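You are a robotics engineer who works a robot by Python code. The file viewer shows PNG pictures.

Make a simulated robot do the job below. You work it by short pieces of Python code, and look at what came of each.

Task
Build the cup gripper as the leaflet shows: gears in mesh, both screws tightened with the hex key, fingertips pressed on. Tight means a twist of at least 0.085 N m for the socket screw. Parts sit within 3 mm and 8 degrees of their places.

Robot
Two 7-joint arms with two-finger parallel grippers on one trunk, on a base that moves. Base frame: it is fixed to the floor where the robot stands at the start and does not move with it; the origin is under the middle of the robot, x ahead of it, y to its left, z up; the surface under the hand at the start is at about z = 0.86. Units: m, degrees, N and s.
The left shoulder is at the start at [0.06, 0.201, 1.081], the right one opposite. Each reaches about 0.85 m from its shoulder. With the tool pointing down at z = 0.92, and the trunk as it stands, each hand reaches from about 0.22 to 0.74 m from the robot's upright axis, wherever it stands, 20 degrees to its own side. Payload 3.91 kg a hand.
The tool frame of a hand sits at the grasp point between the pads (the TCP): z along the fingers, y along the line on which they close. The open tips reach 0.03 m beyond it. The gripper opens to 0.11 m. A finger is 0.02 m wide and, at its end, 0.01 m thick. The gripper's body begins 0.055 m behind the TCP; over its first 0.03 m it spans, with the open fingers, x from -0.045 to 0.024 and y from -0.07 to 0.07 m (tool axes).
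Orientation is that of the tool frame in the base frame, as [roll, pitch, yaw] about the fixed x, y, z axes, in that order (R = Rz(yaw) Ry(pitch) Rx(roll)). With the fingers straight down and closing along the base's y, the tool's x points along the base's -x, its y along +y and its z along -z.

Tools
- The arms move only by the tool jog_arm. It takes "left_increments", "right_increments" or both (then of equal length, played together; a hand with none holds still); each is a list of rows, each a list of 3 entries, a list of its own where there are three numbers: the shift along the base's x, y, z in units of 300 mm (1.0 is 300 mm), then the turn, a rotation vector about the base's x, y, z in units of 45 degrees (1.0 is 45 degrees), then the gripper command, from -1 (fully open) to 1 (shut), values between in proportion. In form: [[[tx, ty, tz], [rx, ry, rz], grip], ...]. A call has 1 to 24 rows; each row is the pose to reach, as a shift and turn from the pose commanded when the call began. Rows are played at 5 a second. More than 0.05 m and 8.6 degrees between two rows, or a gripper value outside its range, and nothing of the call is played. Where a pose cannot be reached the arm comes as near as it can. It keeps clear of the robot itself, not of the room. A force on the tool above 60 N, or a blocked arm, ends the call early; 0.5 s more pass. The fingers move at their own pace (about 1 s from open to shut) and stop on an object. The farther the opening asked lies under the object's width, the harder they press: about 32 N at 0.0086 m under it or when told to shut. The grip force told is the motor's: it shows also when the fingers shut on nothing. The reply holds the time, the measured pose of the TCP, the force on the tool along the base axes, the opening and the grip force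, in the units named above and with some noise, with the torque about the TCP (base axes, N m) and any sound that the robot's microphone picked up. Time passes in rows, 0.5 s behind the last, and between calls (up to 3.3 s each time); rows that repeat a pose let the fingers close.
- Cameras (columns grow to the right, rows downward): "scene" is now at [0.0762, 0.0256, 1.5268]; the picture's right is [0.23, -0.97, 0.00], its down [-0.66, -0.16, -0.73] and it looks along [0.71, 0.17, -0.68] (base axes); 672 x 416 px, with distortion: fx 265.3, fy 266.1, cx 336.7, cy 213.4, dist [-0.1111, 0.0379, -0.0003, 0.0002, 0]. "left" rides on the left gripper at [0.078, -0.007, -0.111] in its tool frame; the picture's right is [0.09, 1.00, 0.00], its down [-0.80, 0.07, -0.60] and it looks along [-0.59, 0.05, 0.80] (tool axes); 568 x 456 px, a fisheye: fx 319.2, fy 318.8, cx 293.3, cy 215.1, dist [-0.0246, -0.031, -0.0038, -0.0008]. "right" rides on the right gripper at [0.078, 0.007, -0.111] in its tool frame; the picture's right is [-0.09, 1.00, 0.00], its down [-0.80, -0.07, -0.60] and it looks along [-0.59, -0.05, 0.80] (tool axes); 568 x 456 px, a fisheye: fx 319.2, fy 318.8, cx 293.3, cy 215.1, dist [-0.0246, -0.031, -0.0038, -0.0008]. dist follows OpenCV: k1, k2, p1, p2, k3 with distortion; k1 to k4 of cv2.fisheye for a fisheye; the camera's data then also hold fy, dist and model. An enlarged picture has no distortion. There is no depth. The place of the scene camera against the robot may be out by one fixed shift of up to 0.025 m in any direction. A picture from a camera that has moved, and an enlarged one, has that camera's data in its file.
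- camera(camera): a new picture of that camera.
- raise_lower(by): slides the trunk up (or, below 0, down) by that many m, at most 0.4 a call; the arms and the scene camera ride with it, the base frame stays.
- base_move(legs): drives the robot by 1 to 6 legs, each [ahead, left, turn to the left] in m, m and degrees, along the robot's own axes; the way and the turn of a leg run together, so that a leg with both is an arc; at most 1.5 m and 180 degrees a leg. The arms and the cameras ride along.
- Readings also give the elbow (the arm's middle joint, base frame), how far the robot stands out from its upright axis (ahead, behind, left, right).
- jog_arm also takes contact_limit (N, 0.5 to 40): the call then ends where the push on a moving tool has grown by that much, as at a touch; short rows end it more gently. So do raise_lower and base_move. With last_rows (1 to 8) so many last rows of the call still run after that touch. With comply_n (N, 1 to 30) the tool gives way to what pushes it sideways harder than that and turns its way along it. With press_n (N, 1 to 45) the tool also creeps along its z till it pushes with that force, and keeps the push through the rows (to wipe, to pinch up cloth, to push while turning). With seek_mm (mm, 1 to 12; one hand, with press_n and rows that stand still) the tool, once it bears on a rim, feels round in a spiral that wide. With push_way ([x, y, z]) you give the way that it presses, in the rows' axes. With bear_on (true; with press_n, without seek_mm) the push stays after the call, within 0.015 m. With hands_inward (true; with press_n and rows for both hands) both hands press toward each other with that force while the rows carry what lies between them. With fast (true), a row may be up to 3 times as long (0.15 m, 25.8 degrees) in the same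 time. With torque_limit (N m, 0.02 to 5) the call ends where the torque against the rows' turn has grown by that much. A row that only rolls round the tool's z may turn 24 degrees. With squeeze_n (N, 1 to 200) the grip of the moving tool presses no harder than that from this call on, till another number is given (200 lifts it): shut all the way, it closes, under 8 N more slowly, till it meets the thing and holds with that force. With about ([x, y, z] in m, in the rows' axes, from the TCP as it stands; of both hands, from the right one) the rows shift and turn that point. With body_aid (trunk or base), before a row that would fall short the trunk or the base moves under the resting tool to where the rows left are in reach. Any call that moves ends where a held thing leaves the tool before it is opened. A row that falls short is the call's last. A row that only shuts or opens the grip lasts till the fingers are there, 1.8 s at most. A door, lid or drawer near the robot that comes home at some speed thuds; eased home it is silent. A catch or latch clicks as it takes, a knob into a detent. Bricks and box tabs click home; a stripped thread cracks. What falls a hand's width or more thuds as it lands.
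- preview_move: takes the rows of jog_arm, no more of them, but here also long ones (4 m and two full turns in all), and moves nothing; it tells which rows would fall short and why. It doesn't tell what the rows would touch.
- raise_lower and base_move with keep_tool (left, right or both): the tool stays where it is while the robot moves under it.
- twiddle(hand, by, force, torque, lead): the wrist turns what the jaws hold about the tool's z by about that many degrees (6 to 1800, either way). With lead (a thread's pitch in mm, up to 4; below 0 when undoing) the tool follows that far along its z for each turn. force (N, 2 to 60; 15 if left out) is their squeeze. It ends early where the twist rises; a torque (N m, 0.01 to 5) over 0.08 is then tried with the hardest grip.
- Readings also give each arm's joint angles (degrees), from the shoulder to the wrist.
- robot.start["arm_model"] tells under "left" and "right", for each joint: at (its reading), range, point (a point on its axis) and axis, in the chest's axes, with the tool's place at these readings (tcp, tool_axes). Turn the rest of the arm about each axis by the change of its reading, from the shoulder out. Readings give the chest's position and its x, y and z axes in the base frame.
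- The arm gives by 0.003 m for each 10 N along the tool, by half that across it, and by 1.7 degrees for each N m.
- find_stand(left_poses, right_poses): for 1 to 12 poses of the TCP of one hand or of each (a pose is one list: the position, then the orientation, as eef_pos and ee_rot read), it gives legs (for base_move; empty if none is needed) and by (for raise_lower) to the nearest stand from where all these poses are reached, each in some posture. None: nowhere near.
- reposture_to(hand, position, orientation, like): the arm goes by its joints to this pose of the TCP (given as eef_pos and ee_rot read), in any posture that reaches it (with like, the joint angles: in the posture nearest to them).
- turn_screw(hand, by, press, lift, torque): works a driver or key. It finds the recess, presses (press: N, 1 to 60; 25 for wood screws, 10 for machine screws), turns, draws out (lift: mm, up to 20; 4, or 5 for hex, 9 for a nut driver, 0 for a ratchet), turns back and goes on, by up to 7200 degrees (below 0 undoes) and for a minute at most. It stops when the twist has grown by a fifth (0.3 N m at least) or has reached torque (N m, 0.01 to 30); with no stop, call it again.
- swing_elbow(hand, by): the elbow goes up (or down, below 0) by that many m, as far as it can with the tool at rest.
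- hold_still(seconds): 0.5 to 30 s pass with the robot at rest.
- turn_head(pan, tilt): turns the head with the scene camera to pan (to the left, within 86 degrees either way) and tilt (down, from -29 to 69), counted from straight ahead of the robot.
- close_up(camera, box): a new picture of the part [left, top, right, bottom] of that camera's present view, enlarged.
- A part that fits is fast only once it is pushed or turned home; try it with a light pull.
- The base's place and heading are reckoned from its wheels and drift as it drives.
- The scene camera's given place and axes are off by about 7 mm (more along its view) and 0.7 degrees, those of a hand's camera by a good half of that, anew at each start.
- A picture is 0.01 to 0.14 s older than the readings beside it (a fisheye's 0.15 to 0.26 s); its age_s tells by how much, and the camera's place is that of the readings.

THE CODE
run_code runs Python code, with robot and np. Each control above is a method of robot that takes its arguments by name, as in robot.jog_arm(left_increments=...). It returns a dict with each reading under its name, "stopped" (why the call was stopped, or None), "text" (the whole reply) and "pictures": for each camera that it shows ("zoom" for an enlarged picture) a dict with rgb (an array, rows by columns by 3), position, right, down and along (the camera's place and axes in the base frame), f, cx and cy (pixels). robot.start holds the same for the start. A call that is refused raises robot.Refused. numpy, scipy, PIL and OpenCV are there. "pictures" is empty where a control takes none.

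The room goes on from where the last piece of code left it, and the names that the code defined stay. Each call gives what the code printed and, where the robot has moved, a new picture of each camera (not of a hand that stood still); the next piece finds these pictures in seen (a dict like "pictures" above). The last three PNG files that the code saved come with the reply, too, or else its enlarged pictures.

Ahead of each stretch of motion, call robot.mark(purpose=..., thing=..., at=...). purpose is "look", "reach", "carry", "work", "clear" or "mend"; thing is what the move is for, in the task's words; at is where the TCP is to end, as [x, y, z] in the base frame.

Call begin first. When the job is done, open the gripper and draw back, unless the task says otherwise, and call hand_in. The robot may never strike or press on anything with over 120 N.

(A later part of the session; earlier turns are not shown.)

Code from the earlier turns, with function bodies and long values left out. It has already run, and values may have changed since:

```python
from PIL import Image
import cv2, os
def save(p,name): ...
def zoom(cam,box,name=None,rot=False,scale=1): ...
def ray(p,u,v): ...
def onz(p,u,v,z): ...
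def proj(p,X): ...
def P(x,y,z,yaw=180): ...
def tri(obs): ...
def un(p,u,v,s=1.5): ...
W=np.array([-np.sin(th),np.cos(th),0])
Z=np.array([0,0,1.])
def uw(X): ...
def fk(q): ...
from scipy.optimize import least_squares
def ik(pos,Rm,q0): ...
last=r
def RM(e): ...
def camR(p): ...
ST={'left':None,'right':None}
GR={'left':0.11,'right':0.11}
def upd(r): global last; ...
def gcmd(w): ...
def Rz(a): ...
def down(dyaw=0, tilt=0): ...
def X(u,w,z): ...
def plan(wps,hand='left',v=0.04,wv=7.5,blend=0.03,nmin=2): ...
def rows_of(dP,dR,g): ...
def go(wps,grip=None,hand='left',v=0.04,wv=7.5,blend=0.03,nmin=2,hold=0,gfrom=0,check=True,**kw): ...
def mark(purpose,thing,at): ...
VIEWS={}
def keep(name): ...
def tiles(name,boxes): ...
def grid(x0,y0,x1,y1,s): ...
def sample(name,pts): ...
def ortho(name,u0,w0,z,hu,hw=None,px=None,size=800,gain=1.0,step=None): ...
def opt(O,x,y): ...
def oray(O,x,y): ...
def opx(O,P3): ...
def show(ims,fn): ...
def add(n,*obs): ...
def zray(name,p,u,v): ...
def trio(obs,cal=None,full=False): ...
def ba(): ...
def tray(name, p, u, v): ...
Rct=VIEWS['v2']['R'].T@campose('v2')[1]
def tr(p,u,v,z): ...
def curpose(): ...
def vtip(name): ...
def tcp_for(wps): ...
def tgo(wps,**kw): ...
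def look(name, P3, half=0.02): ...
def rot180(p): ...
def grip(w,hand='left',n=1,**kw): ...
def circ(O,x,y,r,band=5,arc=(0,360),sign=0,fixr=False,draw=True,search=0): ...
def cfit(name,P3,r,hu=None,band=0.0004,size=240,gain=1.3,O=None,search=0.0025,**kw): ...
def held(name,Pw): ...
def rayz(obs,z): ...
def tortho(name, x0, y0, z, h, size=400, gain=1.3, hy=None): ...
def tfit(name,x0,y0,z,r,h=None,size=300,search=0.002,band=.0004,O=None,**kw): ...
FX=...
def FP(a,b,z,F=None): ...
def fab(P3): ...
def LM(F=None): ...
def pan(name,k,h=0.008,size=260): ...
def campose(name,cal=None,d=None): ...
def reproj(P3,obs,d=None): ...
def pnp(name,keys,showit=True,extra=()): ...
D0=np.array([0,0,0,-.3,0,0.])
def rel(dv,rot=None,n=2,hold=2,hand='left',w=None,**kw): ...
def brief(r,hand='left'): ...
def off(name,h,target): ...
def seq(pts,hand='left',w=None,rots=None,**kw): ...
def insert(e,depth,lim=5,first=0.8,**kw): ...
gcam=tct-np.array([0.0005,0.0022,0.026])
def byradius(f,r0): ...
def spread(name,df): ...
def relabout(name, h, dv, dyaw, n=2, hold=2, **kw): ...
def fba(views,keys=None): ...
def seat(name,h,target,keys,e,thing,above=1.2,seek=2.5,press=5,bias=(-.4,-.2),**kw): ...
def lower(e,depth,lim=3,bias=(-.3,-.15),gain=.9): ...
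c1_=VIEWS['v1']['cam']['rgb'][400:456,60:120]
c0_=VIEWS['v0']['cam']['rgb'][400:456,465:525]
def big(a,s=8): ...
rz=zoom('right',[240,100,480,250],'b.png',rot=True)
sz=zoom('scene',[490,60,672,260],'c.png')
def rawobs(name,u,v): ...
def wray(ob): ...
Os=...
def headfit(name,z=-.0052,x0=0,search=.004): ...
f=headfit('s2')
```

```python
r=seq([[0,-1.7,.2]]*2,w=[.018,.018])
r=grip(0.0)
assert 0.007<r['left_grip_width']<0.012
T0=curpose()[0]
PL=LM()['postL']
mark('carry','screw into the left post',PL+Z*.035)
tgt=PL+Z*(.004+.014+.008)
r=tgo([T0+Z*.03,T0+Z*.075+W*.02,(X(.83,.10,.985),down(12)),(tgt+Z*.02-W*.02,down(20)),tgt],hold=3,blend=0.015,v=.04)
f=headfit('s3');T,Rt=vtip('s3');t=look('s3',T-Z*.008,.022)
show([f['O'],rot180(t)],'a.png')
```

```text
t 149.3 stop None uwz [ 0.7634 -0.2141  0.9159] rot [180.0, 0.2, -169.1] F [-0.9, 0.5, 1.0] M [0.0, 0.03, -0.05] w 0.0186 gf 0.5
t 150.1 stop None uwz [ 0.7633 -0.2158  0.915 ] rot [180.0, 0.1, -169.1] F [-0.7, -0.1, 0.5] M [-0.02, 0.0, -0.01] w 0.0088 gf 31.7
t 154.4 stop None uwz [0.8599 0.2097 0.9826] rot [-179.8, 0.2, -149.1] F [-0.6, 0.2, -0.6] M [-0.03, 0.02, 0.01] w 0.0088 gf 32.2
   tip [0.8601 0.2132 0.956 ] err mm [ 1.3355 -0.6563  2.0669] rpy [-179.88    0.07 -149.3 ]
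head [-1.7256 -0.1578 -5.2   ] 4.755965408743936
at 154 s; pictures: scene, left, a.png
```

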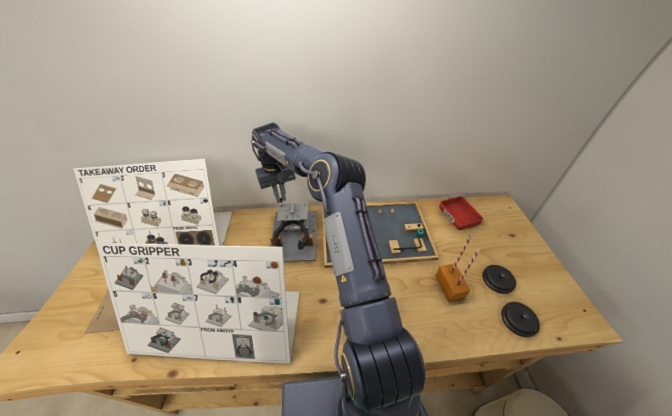

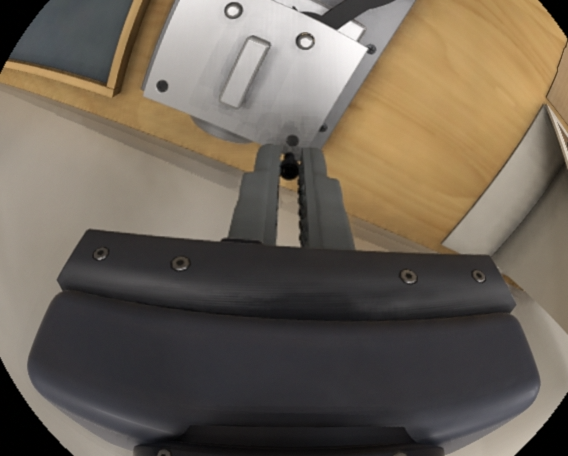

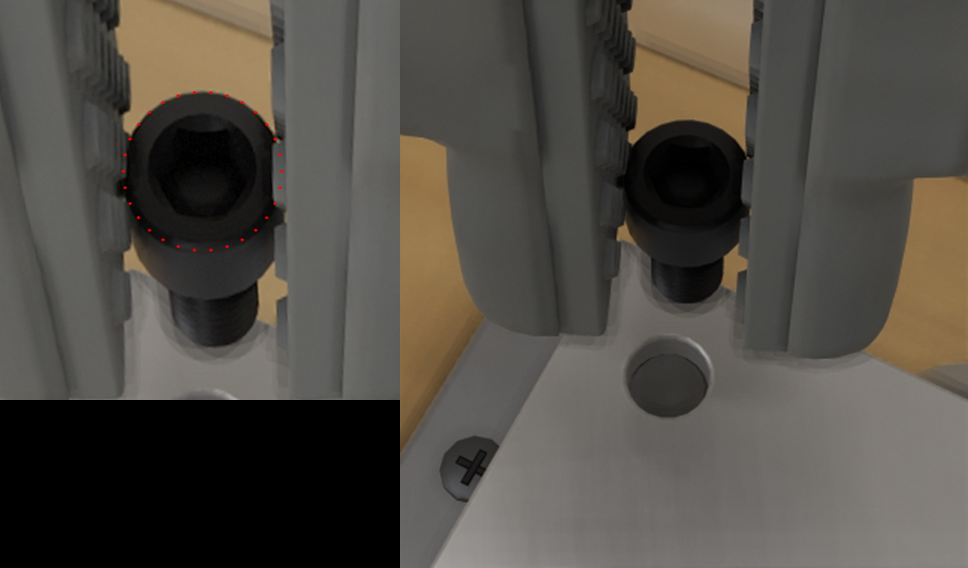

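```python
zc=FX['zpost']+.004
LMC={'cL':FP(FX['apost'],.04,zc),'cR':FP(FX['apost'],-.04,zc)}
look('s3',list(LMC.values()),.008);look('s3',[LM()['pinL'],LM()['pinR']],.009)
Oc=[ortho('s3',*uw(P_),.009,size=450,gain=1.5) for P_ in LMC.values()]+[ortho('s3',*uw(LM()[k]),.009,size=450,gain=1.) for k in('pinL','pinR')]
Image.fromarray(np.concatenate([np.concatenate([o['im'] for o in Oc[:2]],1),np.concatenate([o['im'] for o in Oc[2:]],1)],0)).save('a.png')
sz=zoom('scene',[266,186,306,216],'b.png')
```

```text
at 154 s; pictures: a.png, b.png
```

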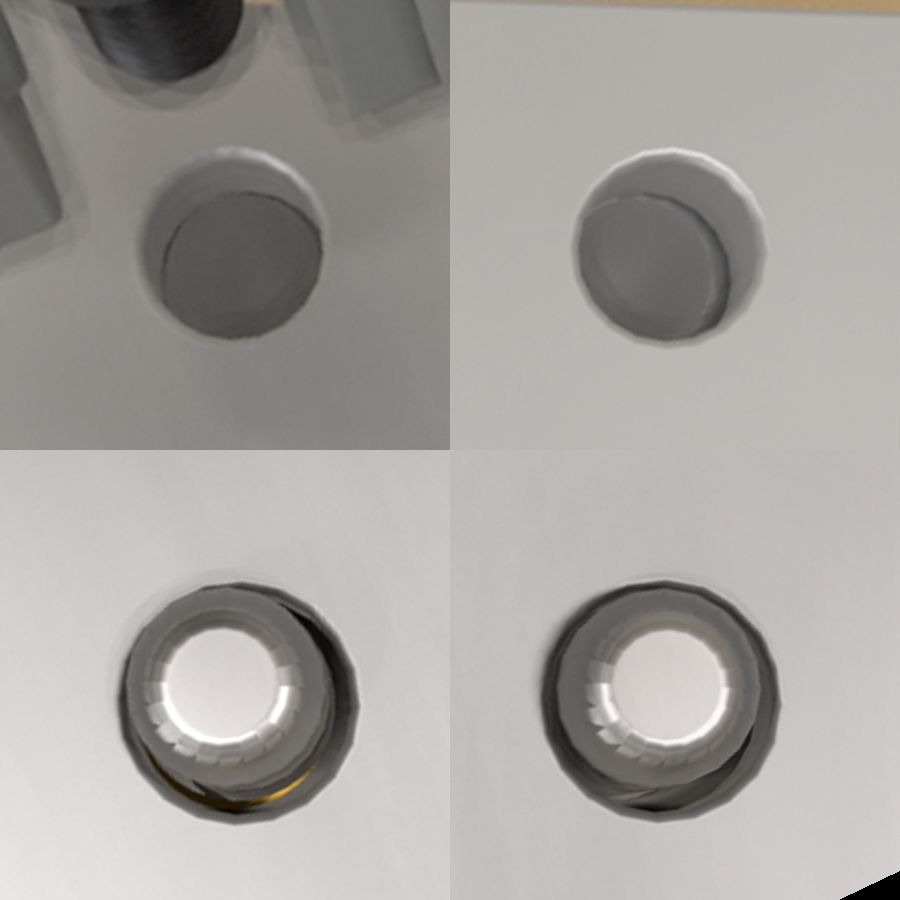

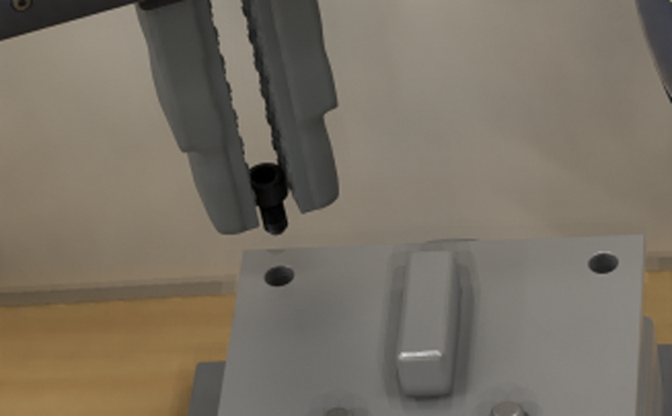

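```python
def pnp2(name,pts):
    VIEWS[name].pop('d',None)
    def f(d): return np.concatenate([reproj(P3,o,d)/s for P3,o,s in pts]+[(d-D0)/np.array([1,1,1,.15,.15,.15])])
    s=least_squares(f,D0);VIEWS[name]['d']=s.x;print(name,'d',s.x.round(2),[round(float(np.linalg.norm(reproj(P3,o,s.x))),2) for P3,o,_ in pts])
obL,obR=oray(Oc[0],232,244),oray(Oc[1],220,248)
pnp2('s3',[(LM()['pinL'],oray(Oc[2],222,234),.07),(LM()['pinR'],oray(Oc[3],221,235),.07),(LMC['cL'],obL,.4),(LMC['cR'],obR,.4)])
LMC={'cL':rayz(obL,zc),'cR':rayz(obR,zc)};print({k:fab(v)*1000 for k,v in LMC.items()})
hs_=np.array([-.0017,-.00016,.011]);e=off('s3',hs_,LM()['postL'])
r=rel([(-e[0]-.2)*.9,-e[1]*.9,-(e[2]-6.5)],n=3,hold=2)
def covpnp(name,keys=('cL','cR')):
    look(name,[LMC[k] for k in keys],.009);VIEWS[name].pop('d',None)
    Os=[ortho(name,*uw(LMC[k]),.008,size=320,gain=1.6) for k in keys];return Os
Oc=covpnp('s4');show(Oc,'a.png')
```

```text
s3 d [ 0.37  0.92  0.29 -0.34 -0.01  0.05] [0.03, 0.02, 0.49, 0.31]
{'cL': array([ 52.3538,  39.636 , 931.9419]), 'cR': array([ 52.4187, -40.0492, 931.9419])}
offset [ 3.38 -0.22 17.12] rpy [-179.59   -0.09 -149.26]
t 155.5 stop None uwz [0.8576 0.2125 0.9716] rot [-179.8, 0.2, -149.2] F [-0.1, 0.2, -0.1] M [0.01, -0.01, 0.0] w 0.0088 gf 32.3
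at 156 s; pictures: scene, left, a.png
```

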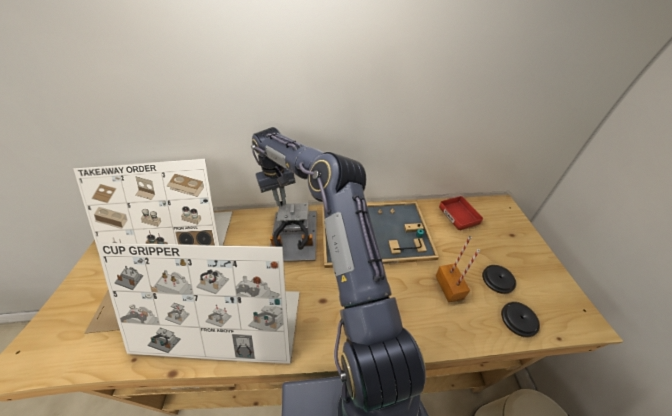

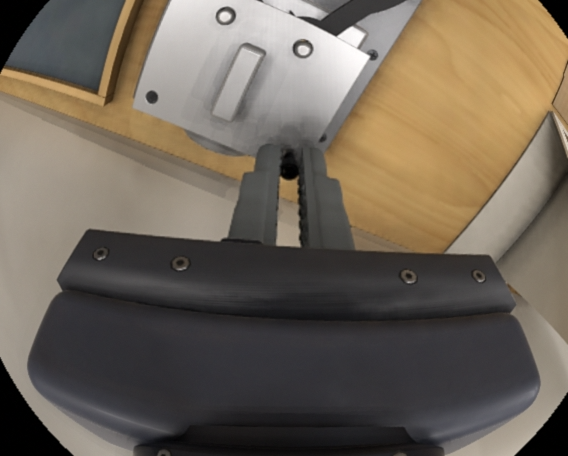

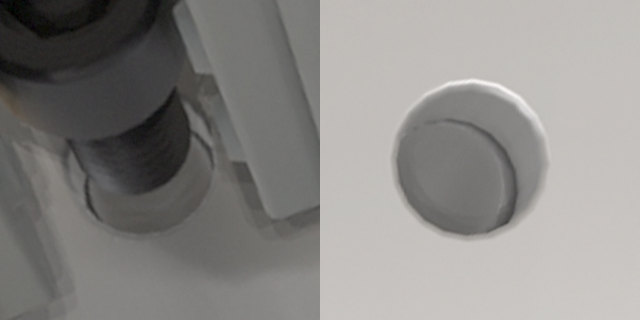

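```python
pnp2('s4',[(LMC['cL'],oray(Oc[0],139,161),.15),(LMC['cR'],oray(Oc[1],151,159),.07)])
e=off('s4',hs_,LM()['postL'])
r=seq([[(-e[0]-.2)*.7,-e[1]*.7,-z] for z in(1,2.5,4,5.5,7,8.5,10)],contact_limit=4)
Oc=covpnp('s5');T,Rt=vtip('s5');t=look('s5',T-Z*.004,.018);show(Oc+[rot180(t)],'a.png');print(uw(T))
```

```text
s4 d [ 0.69  0.39 -0.99 -0.33  0.05 -0.12] [0.12, 0.03]
offset [ 0.4  -0.04  4.74] rpy [-179.49   -0.09 -149.39]
t 157.5 stop stopped in row 7 (left hand): the force on the tool changed by as much as was asked; the commanded pose now lies on the row's line, as far along as the tool got uwz [0.8571 0.2111 0.9653] rot [-179.8, 0.2, -149.1] F [0.0, 0.3, 0.0] M [-0.02, -0.02, 0.03] w 0.0088 gf 32.2
  >> stopped in row 7 (left hand): the force on the tool changed by as much as was asked; the commanded pose now lies on the row's line, as far along as the tool got
[0.8561 0.2127 0.9379]
at 157 s; pictures: scene, left, a.png
```

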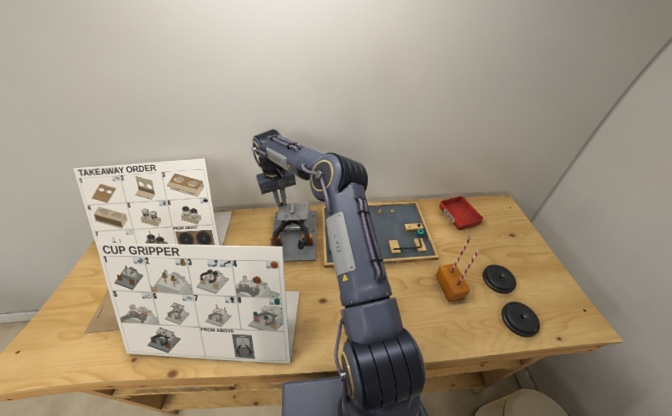

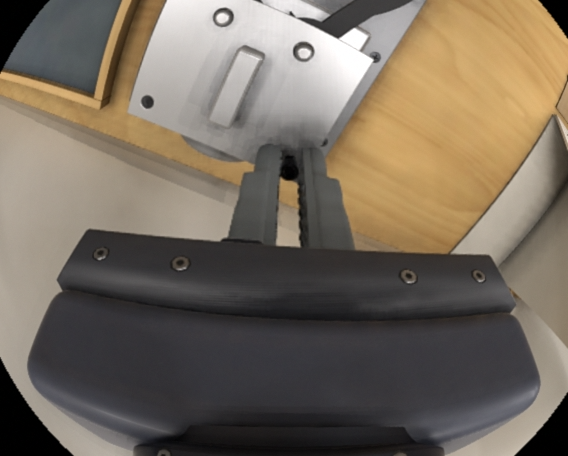

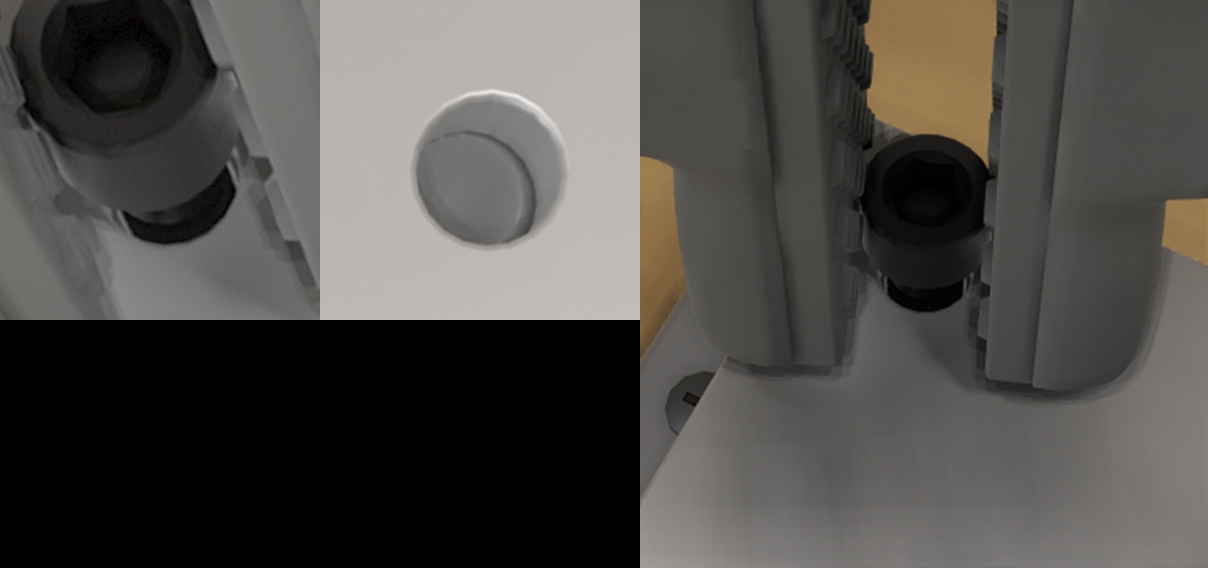

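```python
mark('work','screw into the left post',ST['left'][0]-Z*.005)
r=rel([0,0,-.8],n=1,hold=0)
r=upd(robot.twiddle(hand='left',by=120,force=15,torque=0.05,lead=1.0));brief(r);GR['left']=r['left_grip_width']
T,Rt=curpose();t=look('s6',T-Z*.004,.018);Oc=covpnp('s6');show(Oc+[rot180(t)],'a.png');print(uw(T))
```

```text
t 157.7 stop None uwz [0.8571 0.2111 0.9653] rot [-179.7, 0.2, -149.1] F [-0.3, -1.1, 2.8] M [-0.06, 0.02, 0.02] w 0.0088 gf 31.3
t 164.5 stop None uwz [0.8585 0.2144 0.962 ] rot [-180.0, 0.1, 90.8] F [0.3, 0.7, -0.3] M [0.02, 0.0, 0.01] w 0.0157 gf 0.1
  >> fingers rolled: 120.0
  >> strokes: 2
[0.8593 0.2156 0.9376]
at 165 s; pictures: scene, left, a.png
```

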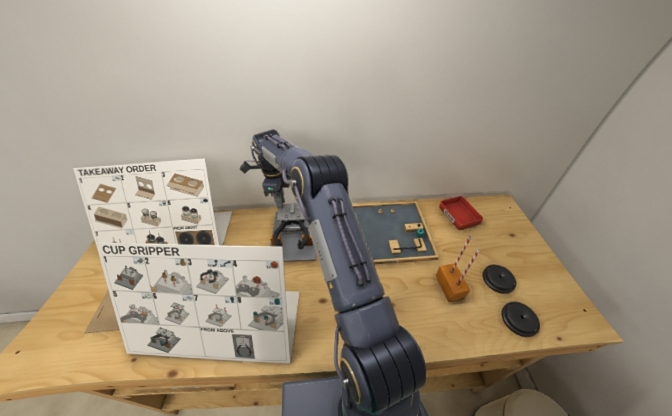

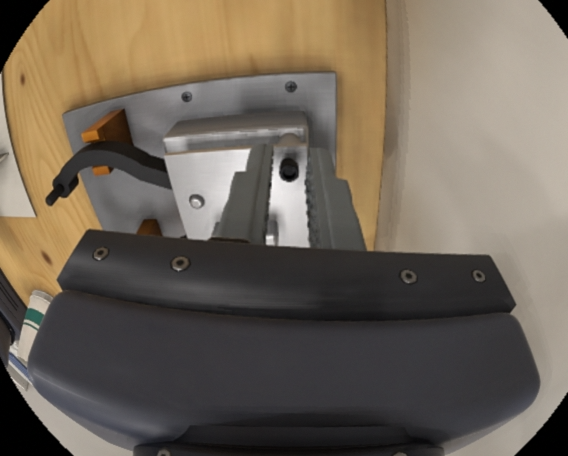

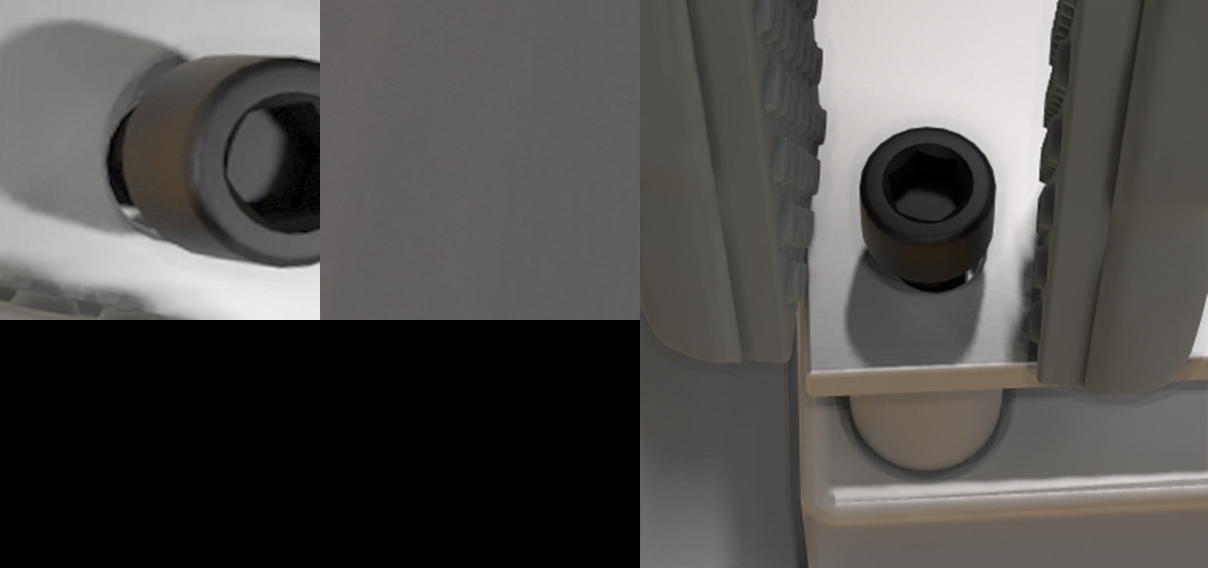

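```python
def screwz(name,post,zguess):
    P3=LM()[post].copy();P3[2]=zguess;look(name,P3,.012)
    f=cfit(name,P3,.0047,gain=2.2,size=300,search=.003,hu=.010)
    o,Rc=campose(name);d=Rc@np.r_[f['obs'][1],1];t=((P3-o)[:2]@d[:2])/(d[:2]@d[:2]);Q=o+t*d
    print('head top z',round(Q[2]*1000,2),'above cover',round((Q[2]-zc)*1000,2),'lateral',round(np.linalg.norm((Q-P3)[:2])*1000,2),'r',round(f['r']*1000,2),'in tool',(held(name,Q)*1000).round(2))
    return f,Q
ims=pnp('s6',['sFL','sBL']);f,Q=screwz('s6','postL',.943);show(ims+[f['O']],'a.png');print(last['left_joint angles'])
```

```text
s6 d [-0.09  1.76 -0.89 -0.18  0.04 -0.03] res {'sFL': 0.02, 'sBL': 0.01}
head top z 941.04 above cover 9.1 lateral 0.02 r 4.83 in tool [-3.15 -0.1  -4.13]
[109.0, 43.2, -9.7, 41.5, 15.5, 77.6, -127.7]
at 165 s; pictures: a.png
```

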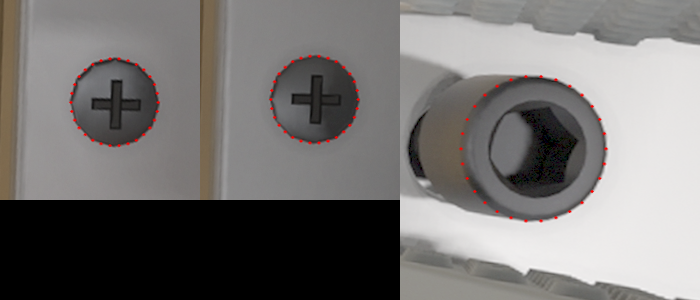

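```python
def roll_rows(ang,w,dv=(0,0,0),step=22):
    # ang>0: clockwise from above (about the tool's z)
    n=int(np.ceil(abs(ang)/step));z=ST['left'][1][:,2];s=np.arange(1,n+1)/n
    return rows_of(np.repeat([np.array(dv,float)],n,0),np.radians(ang)*s[:,None]*z,w)
T,Rt=vtip('s6');dv=Rt@np.array([-.0026,0,0])
rows=rows_of([dv],[np.zeros(3)],.018)+roll_rows(-165,.018,dv)
print(robot.preview_move(left_increments=rows)['text'])
r=upd(robot.jog_arm(left_increments=rows+rows[-1:]));GR['left']=.018;brief(r)
ims=pnp('s7',['sBR']);look('s7',LMC['cR'],.009)
f,Q=screwz('s7','postL',.941);Oc=covpnp('s7',('cR',));show(ims+[f['O']]+Oc,'a.png');print(last['left_joint angles'])
```

```text
every row is in reach
t 166.8 stop None uwz [0.8584 0.2118 0.9646] rot [179.5, -0.2, -104.1] F [0.1, 0.4, -0.6] M [-0.02, 0.01, 0.03] w 0.0181 gf 0.0
Traceback (most recent call last):
  File "code83", line 10, in <module>
    ims=pnp('s7',['sBR']);look('s7',LMC['cR'],.009)
  File "code32", line 5, in pnp
    L=LM();look(name,[L[k] for k in keys],0.011);obs=[];ims=[]
           ~~~~^^^^^^^^^^^^^^^^^^^^^^^^^^^^^^^^^
  File "code23", line 22, in look
    return VIEWS[name]['tiles'][-1]
           ~~~~~~~~~~~~~~~~~~~~^^^^
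IndexError: list index out of range
at 167 s; pictures: scene, left
```

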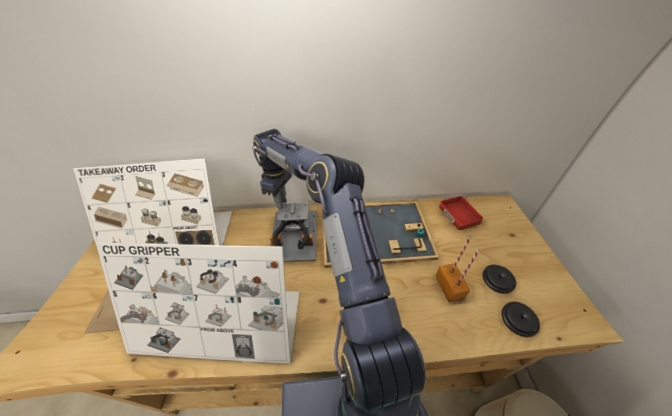

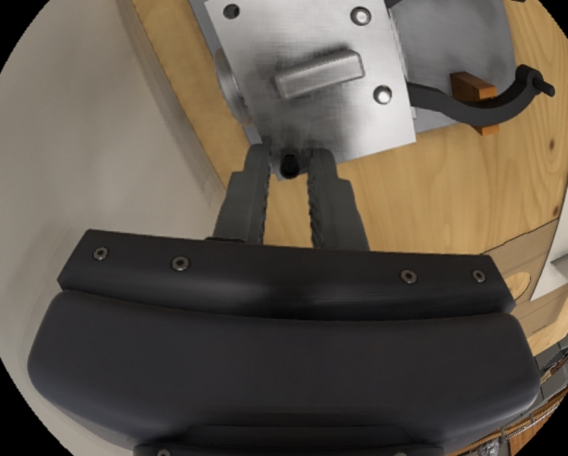

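```python
def pinpnp(name,hole=None):
    VIEWS.get(name,{}).pop('d',None)
    L=LM();look(name,[L['pinL'],L['pinR']]+([LMC[hole]] if hole else []),.009);pts=[];ims=[]
    for k in('pinL','pinR'):
        O=ortho(name,*uw(L[k]),.008,size=240,gain=.8);ims.append(O)
    if hole: ims.append(ortho(name,*uw(LMC[hole]),.008,size=240,gain=1.2))
    return ims
Op=pinpnp('s7','cR');f=headfit('s7',z=-.004);show(Op+[f['O']],'a.png')
```

```text
head [-1.5896  0.0158 -4.    ] 4.888755060307194
at 167 s; pictures: a.png
```

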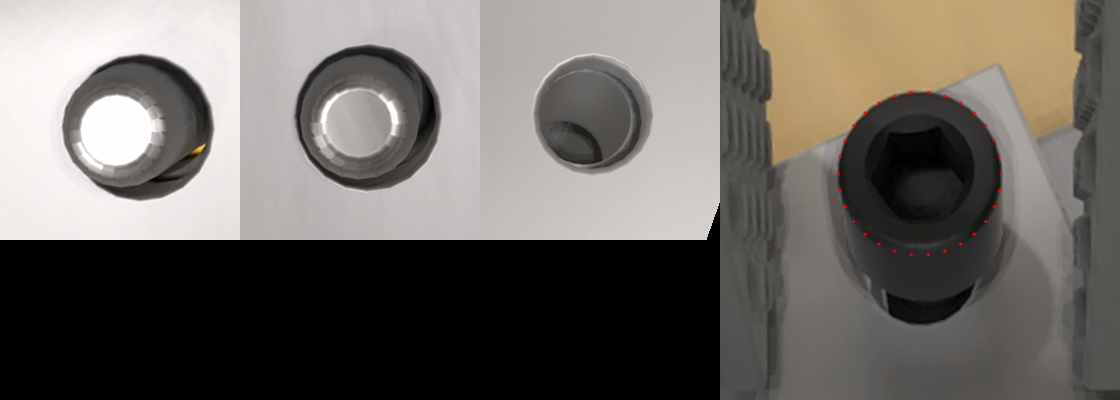

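```python
def stroke(ang=160,lead=1.0,tq=0.05,sq=8,wo=.017):
    z=ST['left'][1][:,2];n=int(np.ceil(ang/23));s=np.arange(1,n+1)/n;dz=lead*ang/360/1000
    dP=np.r_[[np.zeros(3)],s[:,None]*z*dz,[z*dz],np.repeat([z*dz],n,0)]
    dR=np.radians(ang)*np.r_[0,s,1,1-s][:,None]*z
    g=np.r_[np.zeros(n+1),np.full(n+1,wo)]
    r=upd(robot.jog_arm(left_increments=rows_of(dP,dR,g),torque_limit=tq,squeeze_n=sq));brief(r);GR['left']=wo if r['left_grip_width']>.013 else 0.
    return r
r=stroke()
f=headfit('s8',z=-.004);show([f['O']],'a.png')
```

```text
t 171.9 stop None uwz [0.8582 0.2123 0.9611] rot [179.4, -0.1, -104.1] F [-0.3, 0.1, 0.7] M [-0.01, -0.03, 0.01] w 0.017 gf 0.0
head [-0.8678  0.2613 -4.    ] 4.910927938889771
at 172 s; pictures: scene, a.png
```

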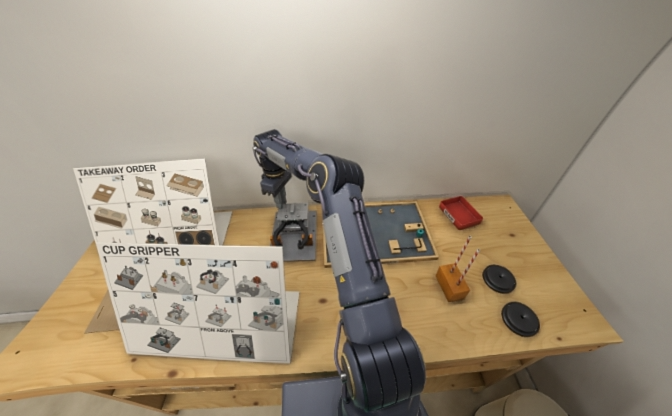

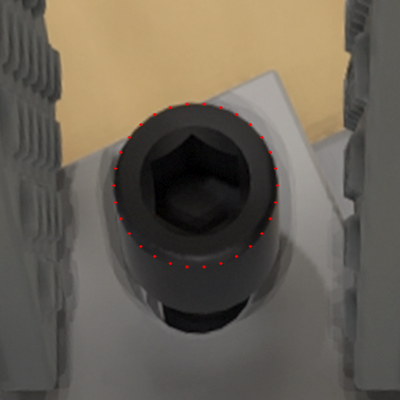

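```python
ims=[]
for i in range(4):
    r=stroke()
    f=headfit('s9',z=-.004);ims.append(f['O']['im'][60:380,70:330])
    if r['stopped']: break
show(ims,'a.png')
```

```text
t 176.8 stop None uwz [0.8582 0.2115 0.9614] rot [179.6, -0.1, -104.3] F [0.4, 0.7, 0.3] M [0.03, -0.01, -0.01] w 0.017 gf 0.0
head [-3.0166  0.0039 -4.    ] 4.926776041159675
t 182.0 stop None uwz [0.8582 0.212  0.9616] rot [179.9, -0.2, -104.3] F [0.6, -0.5, -0.5] M [0.02, -0.02, 0.01] w 0.0174 gf 0.0
head [-1.1419  0.0501 -4.    ] 4.89511855636933
t 186.7 stop None uwz [0.8579 0.2117 0.9613] rot [179.7, -0.1, -103.9] F [-0.5, -0.2, 0.5] M [0.05, -0.04, 0.0] w 0.017 gf 0.0
head [-2.4917 -0.159  -4.    ] 4.8906477742768715
t 191.5 stop None uwz [0.8597 0.2108 0.9616] rot [179.9, -0.2, -103.9] F [0.1, -0.3, -0.4] M [-0.01, 0.01, -0.01] w 0.0172 gf 0.1
head [-2.3964  0.3124 -4.    ] 4.922960540608396
at 192 s; pictures: scene, a.png
```

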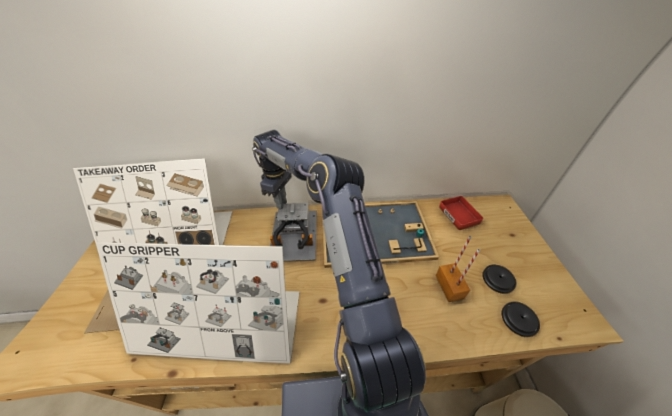

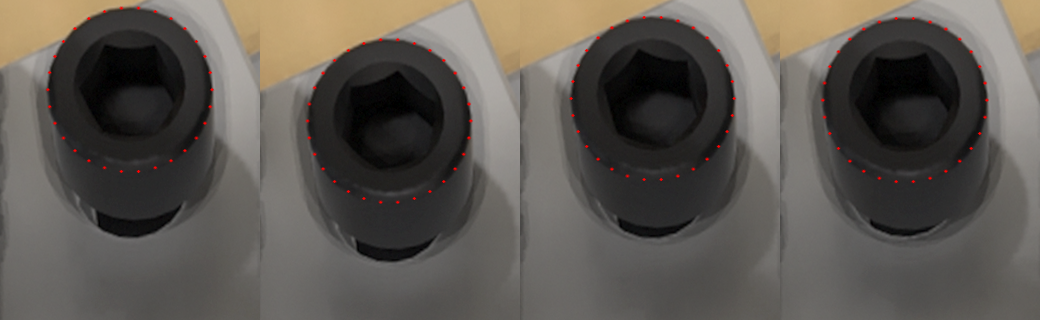

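```python
ims=[]
for i in range(5):
    r=stroke()
    if r['stopped']: break
    f=headfit('s9',z=-.004);ims.append(f['O']['im'][40:380,70:330])
if ims: show(ims,'a.png')
```

```text
t 196.4 stop None uwz [0.858  0.2118 0.9614] rot [179.8, 0.0, -104.1] F [-0.4, 0.0, -0.2] M [-0.01, -0.01, 0.05] w 0.0172 gf 0.1
head [-1.8911 -0.5154 -4.    ] 4.901755013109821
t 201.3 stop None uwz [0.8577 0.2117 0.9608] rot [179.7, -0.3, -104.4] F [0.6, 0.4, -1.0] M [-0.03, 0.01, 0.0] w 0.0171 gf 0.1
head [-1.4022 -1.1686 -4.    ] 4.90155960318482
t 206.6 stop None uwz [0.8571 0.2125 0.9605] rot [179.8, -0.1, -104.1] F [0.5, -0.2, 0.0] M [0.02, 0.0, -0.04] w 0.0175 gf 0.1
head [-1.7821 -1.1056 -4.    ] 4.903126187918559
t 211.6 stop None uwz [0.8576 0.2129 0.9601] rot [179.8, -0.1, -104.3] F [0.6, -0.1, 1.6] M [0.04, -0.04, 0.05] w 0.0171 gf 0.6
head [-0.9067 -0.4891 -4.    ] 4.884995723995278
t 216.6 stop None uwz [0.8575 0.2129 0.9603] rot [179.5, -0.1, -104.2] F [-0.1, 0.0, 0.6] M [-0.01, 0.03, -0.01] w 0.0171 gf 0.1
head [-0.8896 -1.0061 -4.    ] 4.875369868700472
at 217 s; pictures: scene, a.png
```

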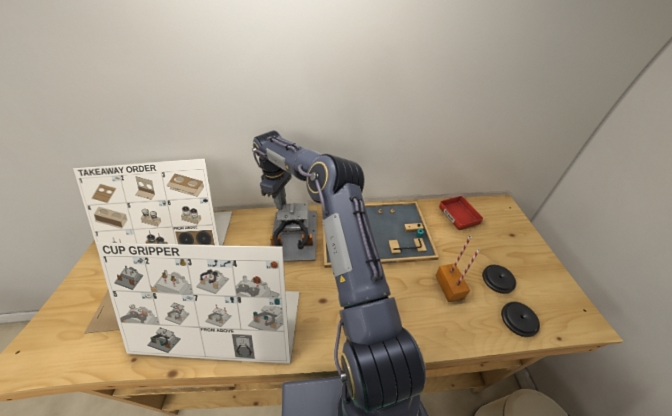

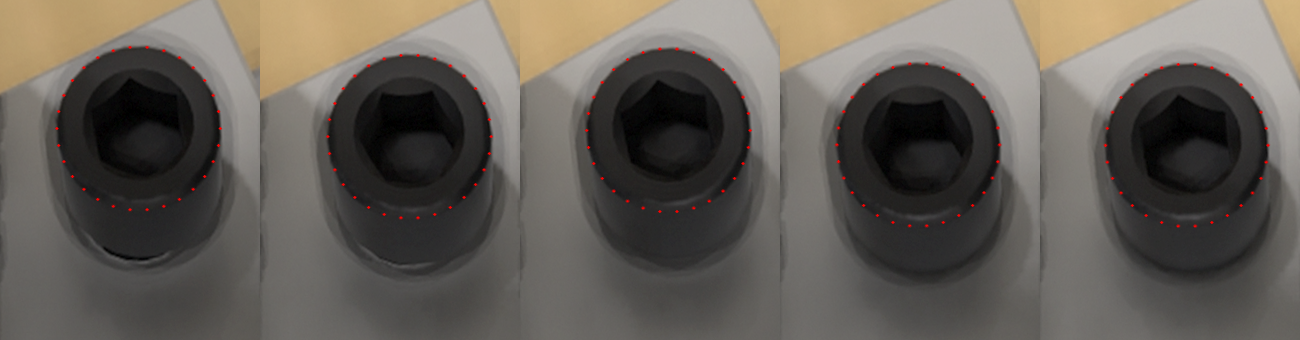

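```python
ims=[]
for i in range(3):
    r=stroke()
    f=headfit('s9',z=-.004);ims.append(f['O']['im'][40:380,70:330])
    if r['stopped']: break
show(ims,'a.png')
```

```text
t 218.7 stop stopped in row 4 (left hand): the torque grew by the amount asked; the commanded pose is now the measured one uwz [0.8594 0.2123 0.9594] rot [179.6, -0.1, -129.7] F [0.7, -1.0, -0.1] M [0.01, -0.04, 0.03] w 0.0089 gf 8.0
  >> stopped in row 4 (left hand): the torque grew by the amount asked; the commanded pose is now the measured one
head [-0.1023 -0.1053 -4.    ] 4.847677295010795
at 219 s; pictures: scene, left, a.png
```

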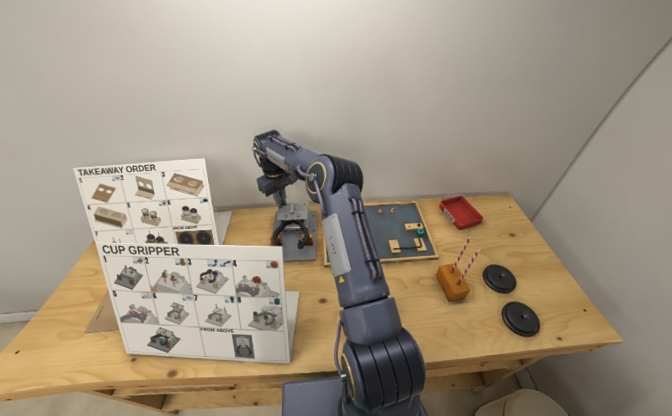

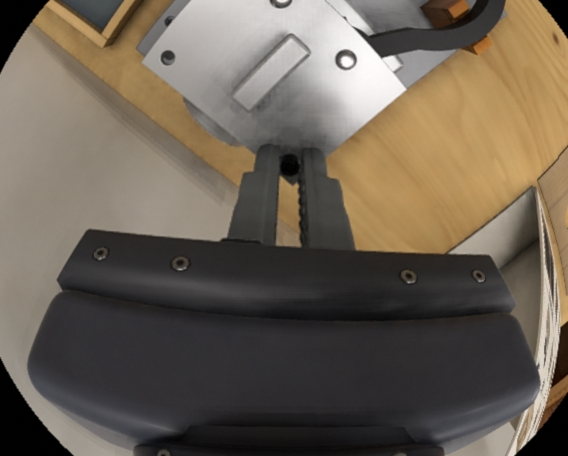

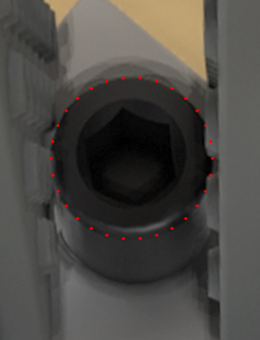

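```python
look('s9',LMC['cR'],.008);Oh=ortho('s9',*uw(LMC['cR']),.008,size=400,gain=1.2)
mark('clear','screw',ST['left'][0]+Z*.04)
r=seq([[0,0,0]],w=.018,squeeze_n=200)
T0=curpose()[0]
s2=X(.7657,-.2443,.8944)
mark('reach','second screw',s2+Z*.02)
r=tgo([T0+Z*.035,(X(.80,-.08,.975),down(5)),(s2+Z*.045+W*.01,down(0)),s2+Z*.011],hold=2,blend=0.025,v=.04)
T,Rt=curpose();f=headfit('t1',z=T[2]-.8944);show([Oh,f['O']],'a.png')
```

```text
t 219.4 stop None uwz [0.8595 0.2121 0.9595] rot [179.7, -0.1, -130.3] F [0.4, -0.6, 0.4] M [-0.01, -0.01, 0.02] w 0.0179 gf 0.1
t 223.9 stop None uwz [ 0.7645 -0.2489  0.9327] rot [-179.8, 0.2, -169.0] F [0.6, 0.5, -0.4] M [0.03, -0.02, -0.02] w 0.0179 gf 0.0
   tip [ 0.7637 -0.2455  0.9059] err mm [-2.0146 -1.1913  0.5106] rpy [-179.9     0.07 -169.08]
head [-1.2807  1.8674 11.5106] 4.78752548349297
at 224 s; pictures: scene, left, a.png
```

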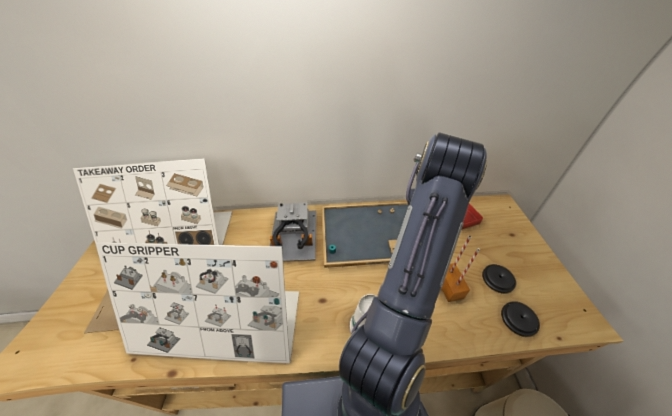

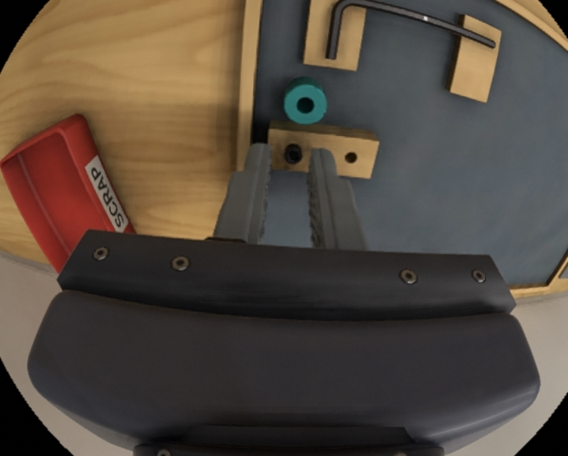

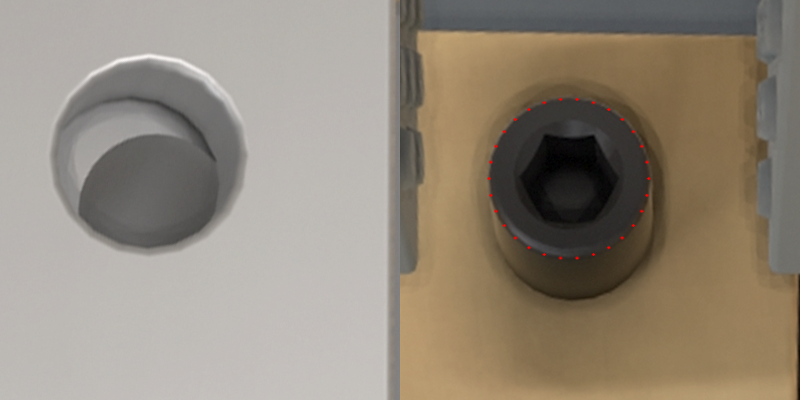

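```python
r=seq([[.3*s,1.6*s,-z] for s,z in((.7,3),(1,8),(1,12.5),(1,15),(1,16.5),(1,17.5))],contact_limit=3)
f=headfit('t2')
assert abs(f['P'][1])<.0025 and abs(f['P'][0])<.004
r=seq([[0,f['P'][1]*800,.2]],w=0.0)
if r['left_gripper_force']<20: r=grip(0.0)
assert 0.007<r['left_grip_width']<0.012
T0=curpose()[0]
PR=LM()['postR']
mark('carry','screw into the right post',PR+Z*.035)
tgt=PR+Z*(.004+.011+.009)
r=tgo([T0+Z*.03,T0+Z*.075+W*.02,(X(.83,.03,.985),down(30)),(tgt+Z*.02-W*.02,down(50)),tgt],hold=3,blend=0.015,v=.04)
f=headfit('t3');T,Rt=vtip('t3');t=look('t3',T-Z*.01,.022)
look('t3',LMC['cR'],.007);Oh=ortho('t3',*uw(LMC['cR']),.008,size=400,gain=1.6)
show([f['O'],rot180(t),Oh],'a.png')
```

```text
t 225.5 stop None uwz [ 0.7635 -0.246   0.9158] rot [-179.8, 0.2, -169.0] F [0.7, -0.8, -0.6] M [0.0, -0.01, -0.01] w 0.0179 gf 0.0
head [-0.5363 -1.8732 -5.2   ] 4.7696066754282676
t 226.2 stop None uwz [ 0.7632 -0.2487  0.9152] rot [-179.9, 0.2, -169.0] F [-0.1, 0.6, 1.1] M [-0.01, 0.0, -0.05] w 0.0086 gf 32.4
t 229.7 stop None uwz [0.8613 0.1318 0.9775] rot [-179.9, 0.3, -119.4] F [-0.6, -1.0, 0.8] M [-0.04, 0.0, 0.01] w 0.0086 gf 32.2
   tip [0.8605 0.1352 0.9521] err mm [4.3642 1.2951 0.1403] rpy [ 179.99    0.04 -119.34]
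head [-0.585  -0.1274 -5.2   ] 4.763285670196296
at 230 s; pictures: scene, left, a.png
```

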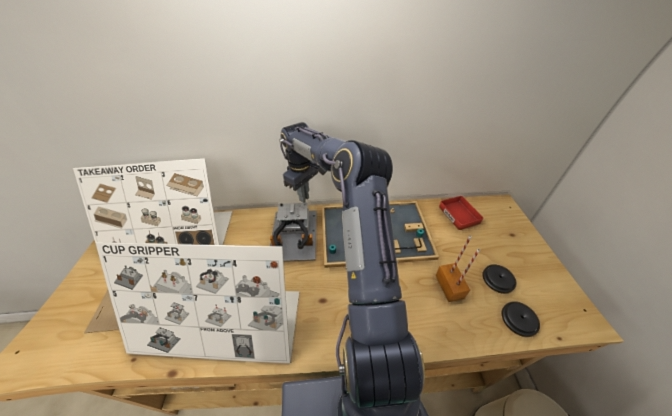

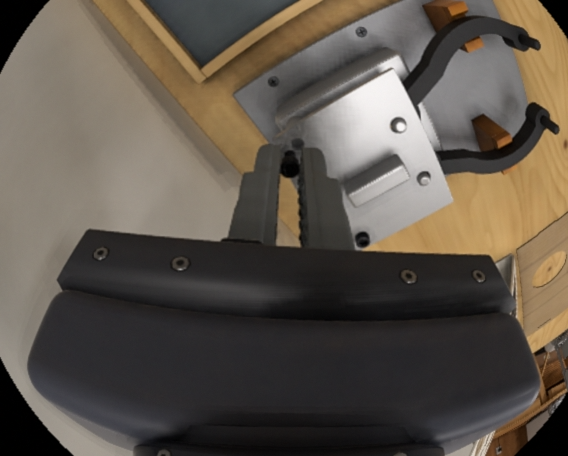

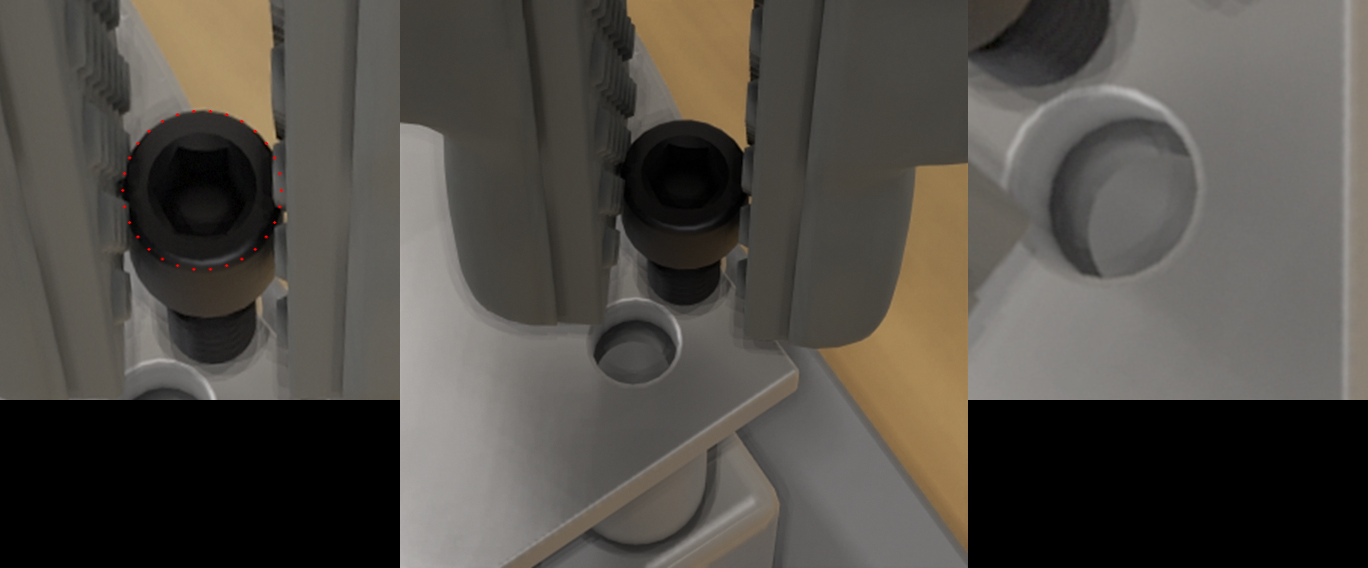

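```python
ims=pnp('t3',['sFR','sBR']);L=LM()
look('t3',[L['pinL'],L['pinR'],FP(-.012,.05,zc),FP(-.012,-.05,zc),FP(.062,-.05,zc)],.008)
Oq=[ortho('t3',*uw(FP(a,b,zc)),.008,size=320,gain=1.0) for a,b in((0,.02),(0,-.02),(FX['apost'],-.04),(.062,-.05),(-.013,-.05))]
Oq2=[ortho('s3',*uw(FP(a,b,zc)),.008,size=320,gain=1.0) for a,b in((0,.02),(0,-.02),(FX['apost'],-.04),(.062,-.05),(-.013,-.05))]
for O_ in Oq+Oq2: cv2.drawMarker(O_['im'],(160,160),(255,0,0),cv2.MARKER_CROSS,12,1)
Image.fromarray(np.concatenate([np.concatenate([o['im'] for o in Oq],1),np.concatenate([o['im'] for o in Oq2],1)],0)).save('a.png')
```

```text
t3 d [ 1.22  0.09 -0.49 -0.41 -0.12  0.03] res {'sFR': 0.02, 'sBR': 0.01}
at 230 s; pictures: a.png
```

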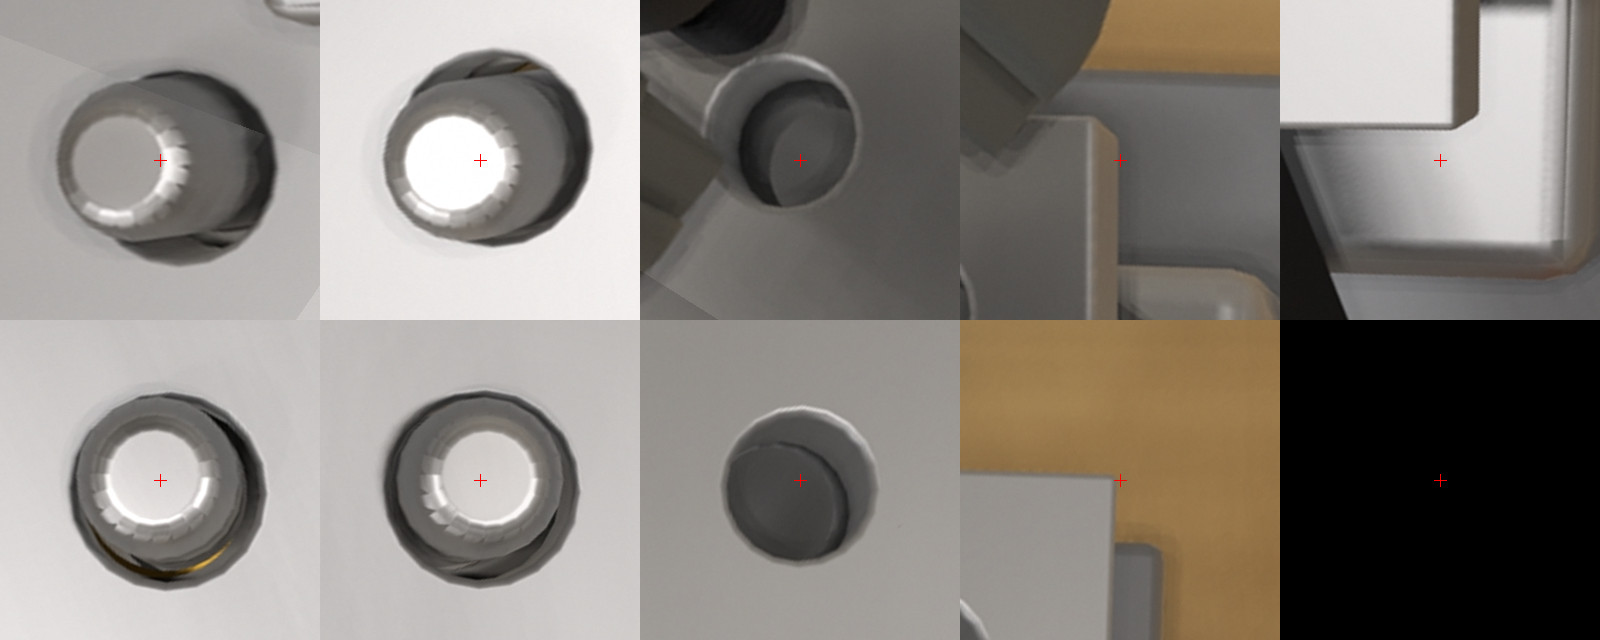

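```python
LMC['cR']=opt(Oq[2],142,132)
hs_=np.array([-.0006,-.00013,.0105]);e=off('t3',hs_,LMC['cR'])
r=rel([(-e[0]-.3)*.95,(-e[1]-.2)*.95,-(e[2]-2.5)],n=3,hold=2)
ims=pnp('t4',['sFR','sBR']);e=off('t4',hs_,LMC['cR'])
r=seq([[(-e[0]-.3)*.7,(-e[1]-.2)*.7,-z] for z in(.7,2,3.5,e[2]+2.0,e[2]+3.2,e[2]+3.2)],contact_limit=3)
ims=pnp('t5',['sFR','sBR']);e=off('t5',hs_,LM()['postR'])
T,Rt=vtip('t5');t=look('t5',T-Z*.004,.018);show([rot180(t)],'a.png')
```

```text
offset [ 4.77 -0.42  8.74] rpy [-179.71   -0.26 -119.31]
t 230.8 stop None uwz [0.8553 0.1327 0.9724] rot [-179.9, 0.3, -119.4] F [0.0, -0.3, -0.7] M [0.0, -0.01, 0.02] w 0.0086 gf 32.0
t4 d [ 1.99 -0.22  0.47 -0.43 -0.15  0.01] res {'sFR': 0.01, 'sBR': 0.02}
offset [-1.59 -0.81  2.64] rpy [-179.57   -0.14 -119.38]
t 232.8 stop stopped in row 6 (left hand): the force on the tool changed by as much as was asked; the commanded pose now lies on the row's line, as far along as the tool got uwz [0.8551 0.1301 0.9654] rot [-179.9, 0.3, -119.4] F [-0.6, 0.8, -0.6] M [-0.02, 0.0, -0.03] w 0.0086 gf 32.1
  >> stopped in row 6 (left hand): the force on the tool changed by as much as was asked; the commanded pose now lies on the row's line, as far along as the tool got
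t5 d [ 1.29 -0.4  -0.62 -0.48 -0.11  0.06] res {'sFR': 0.03, 'sBR': 0.02}
offset [ 0.29 -0.38 -0.56] rpy [-179.59   -0.24 -119.33]
at 233 s; pictures: scene, left, a.png
```

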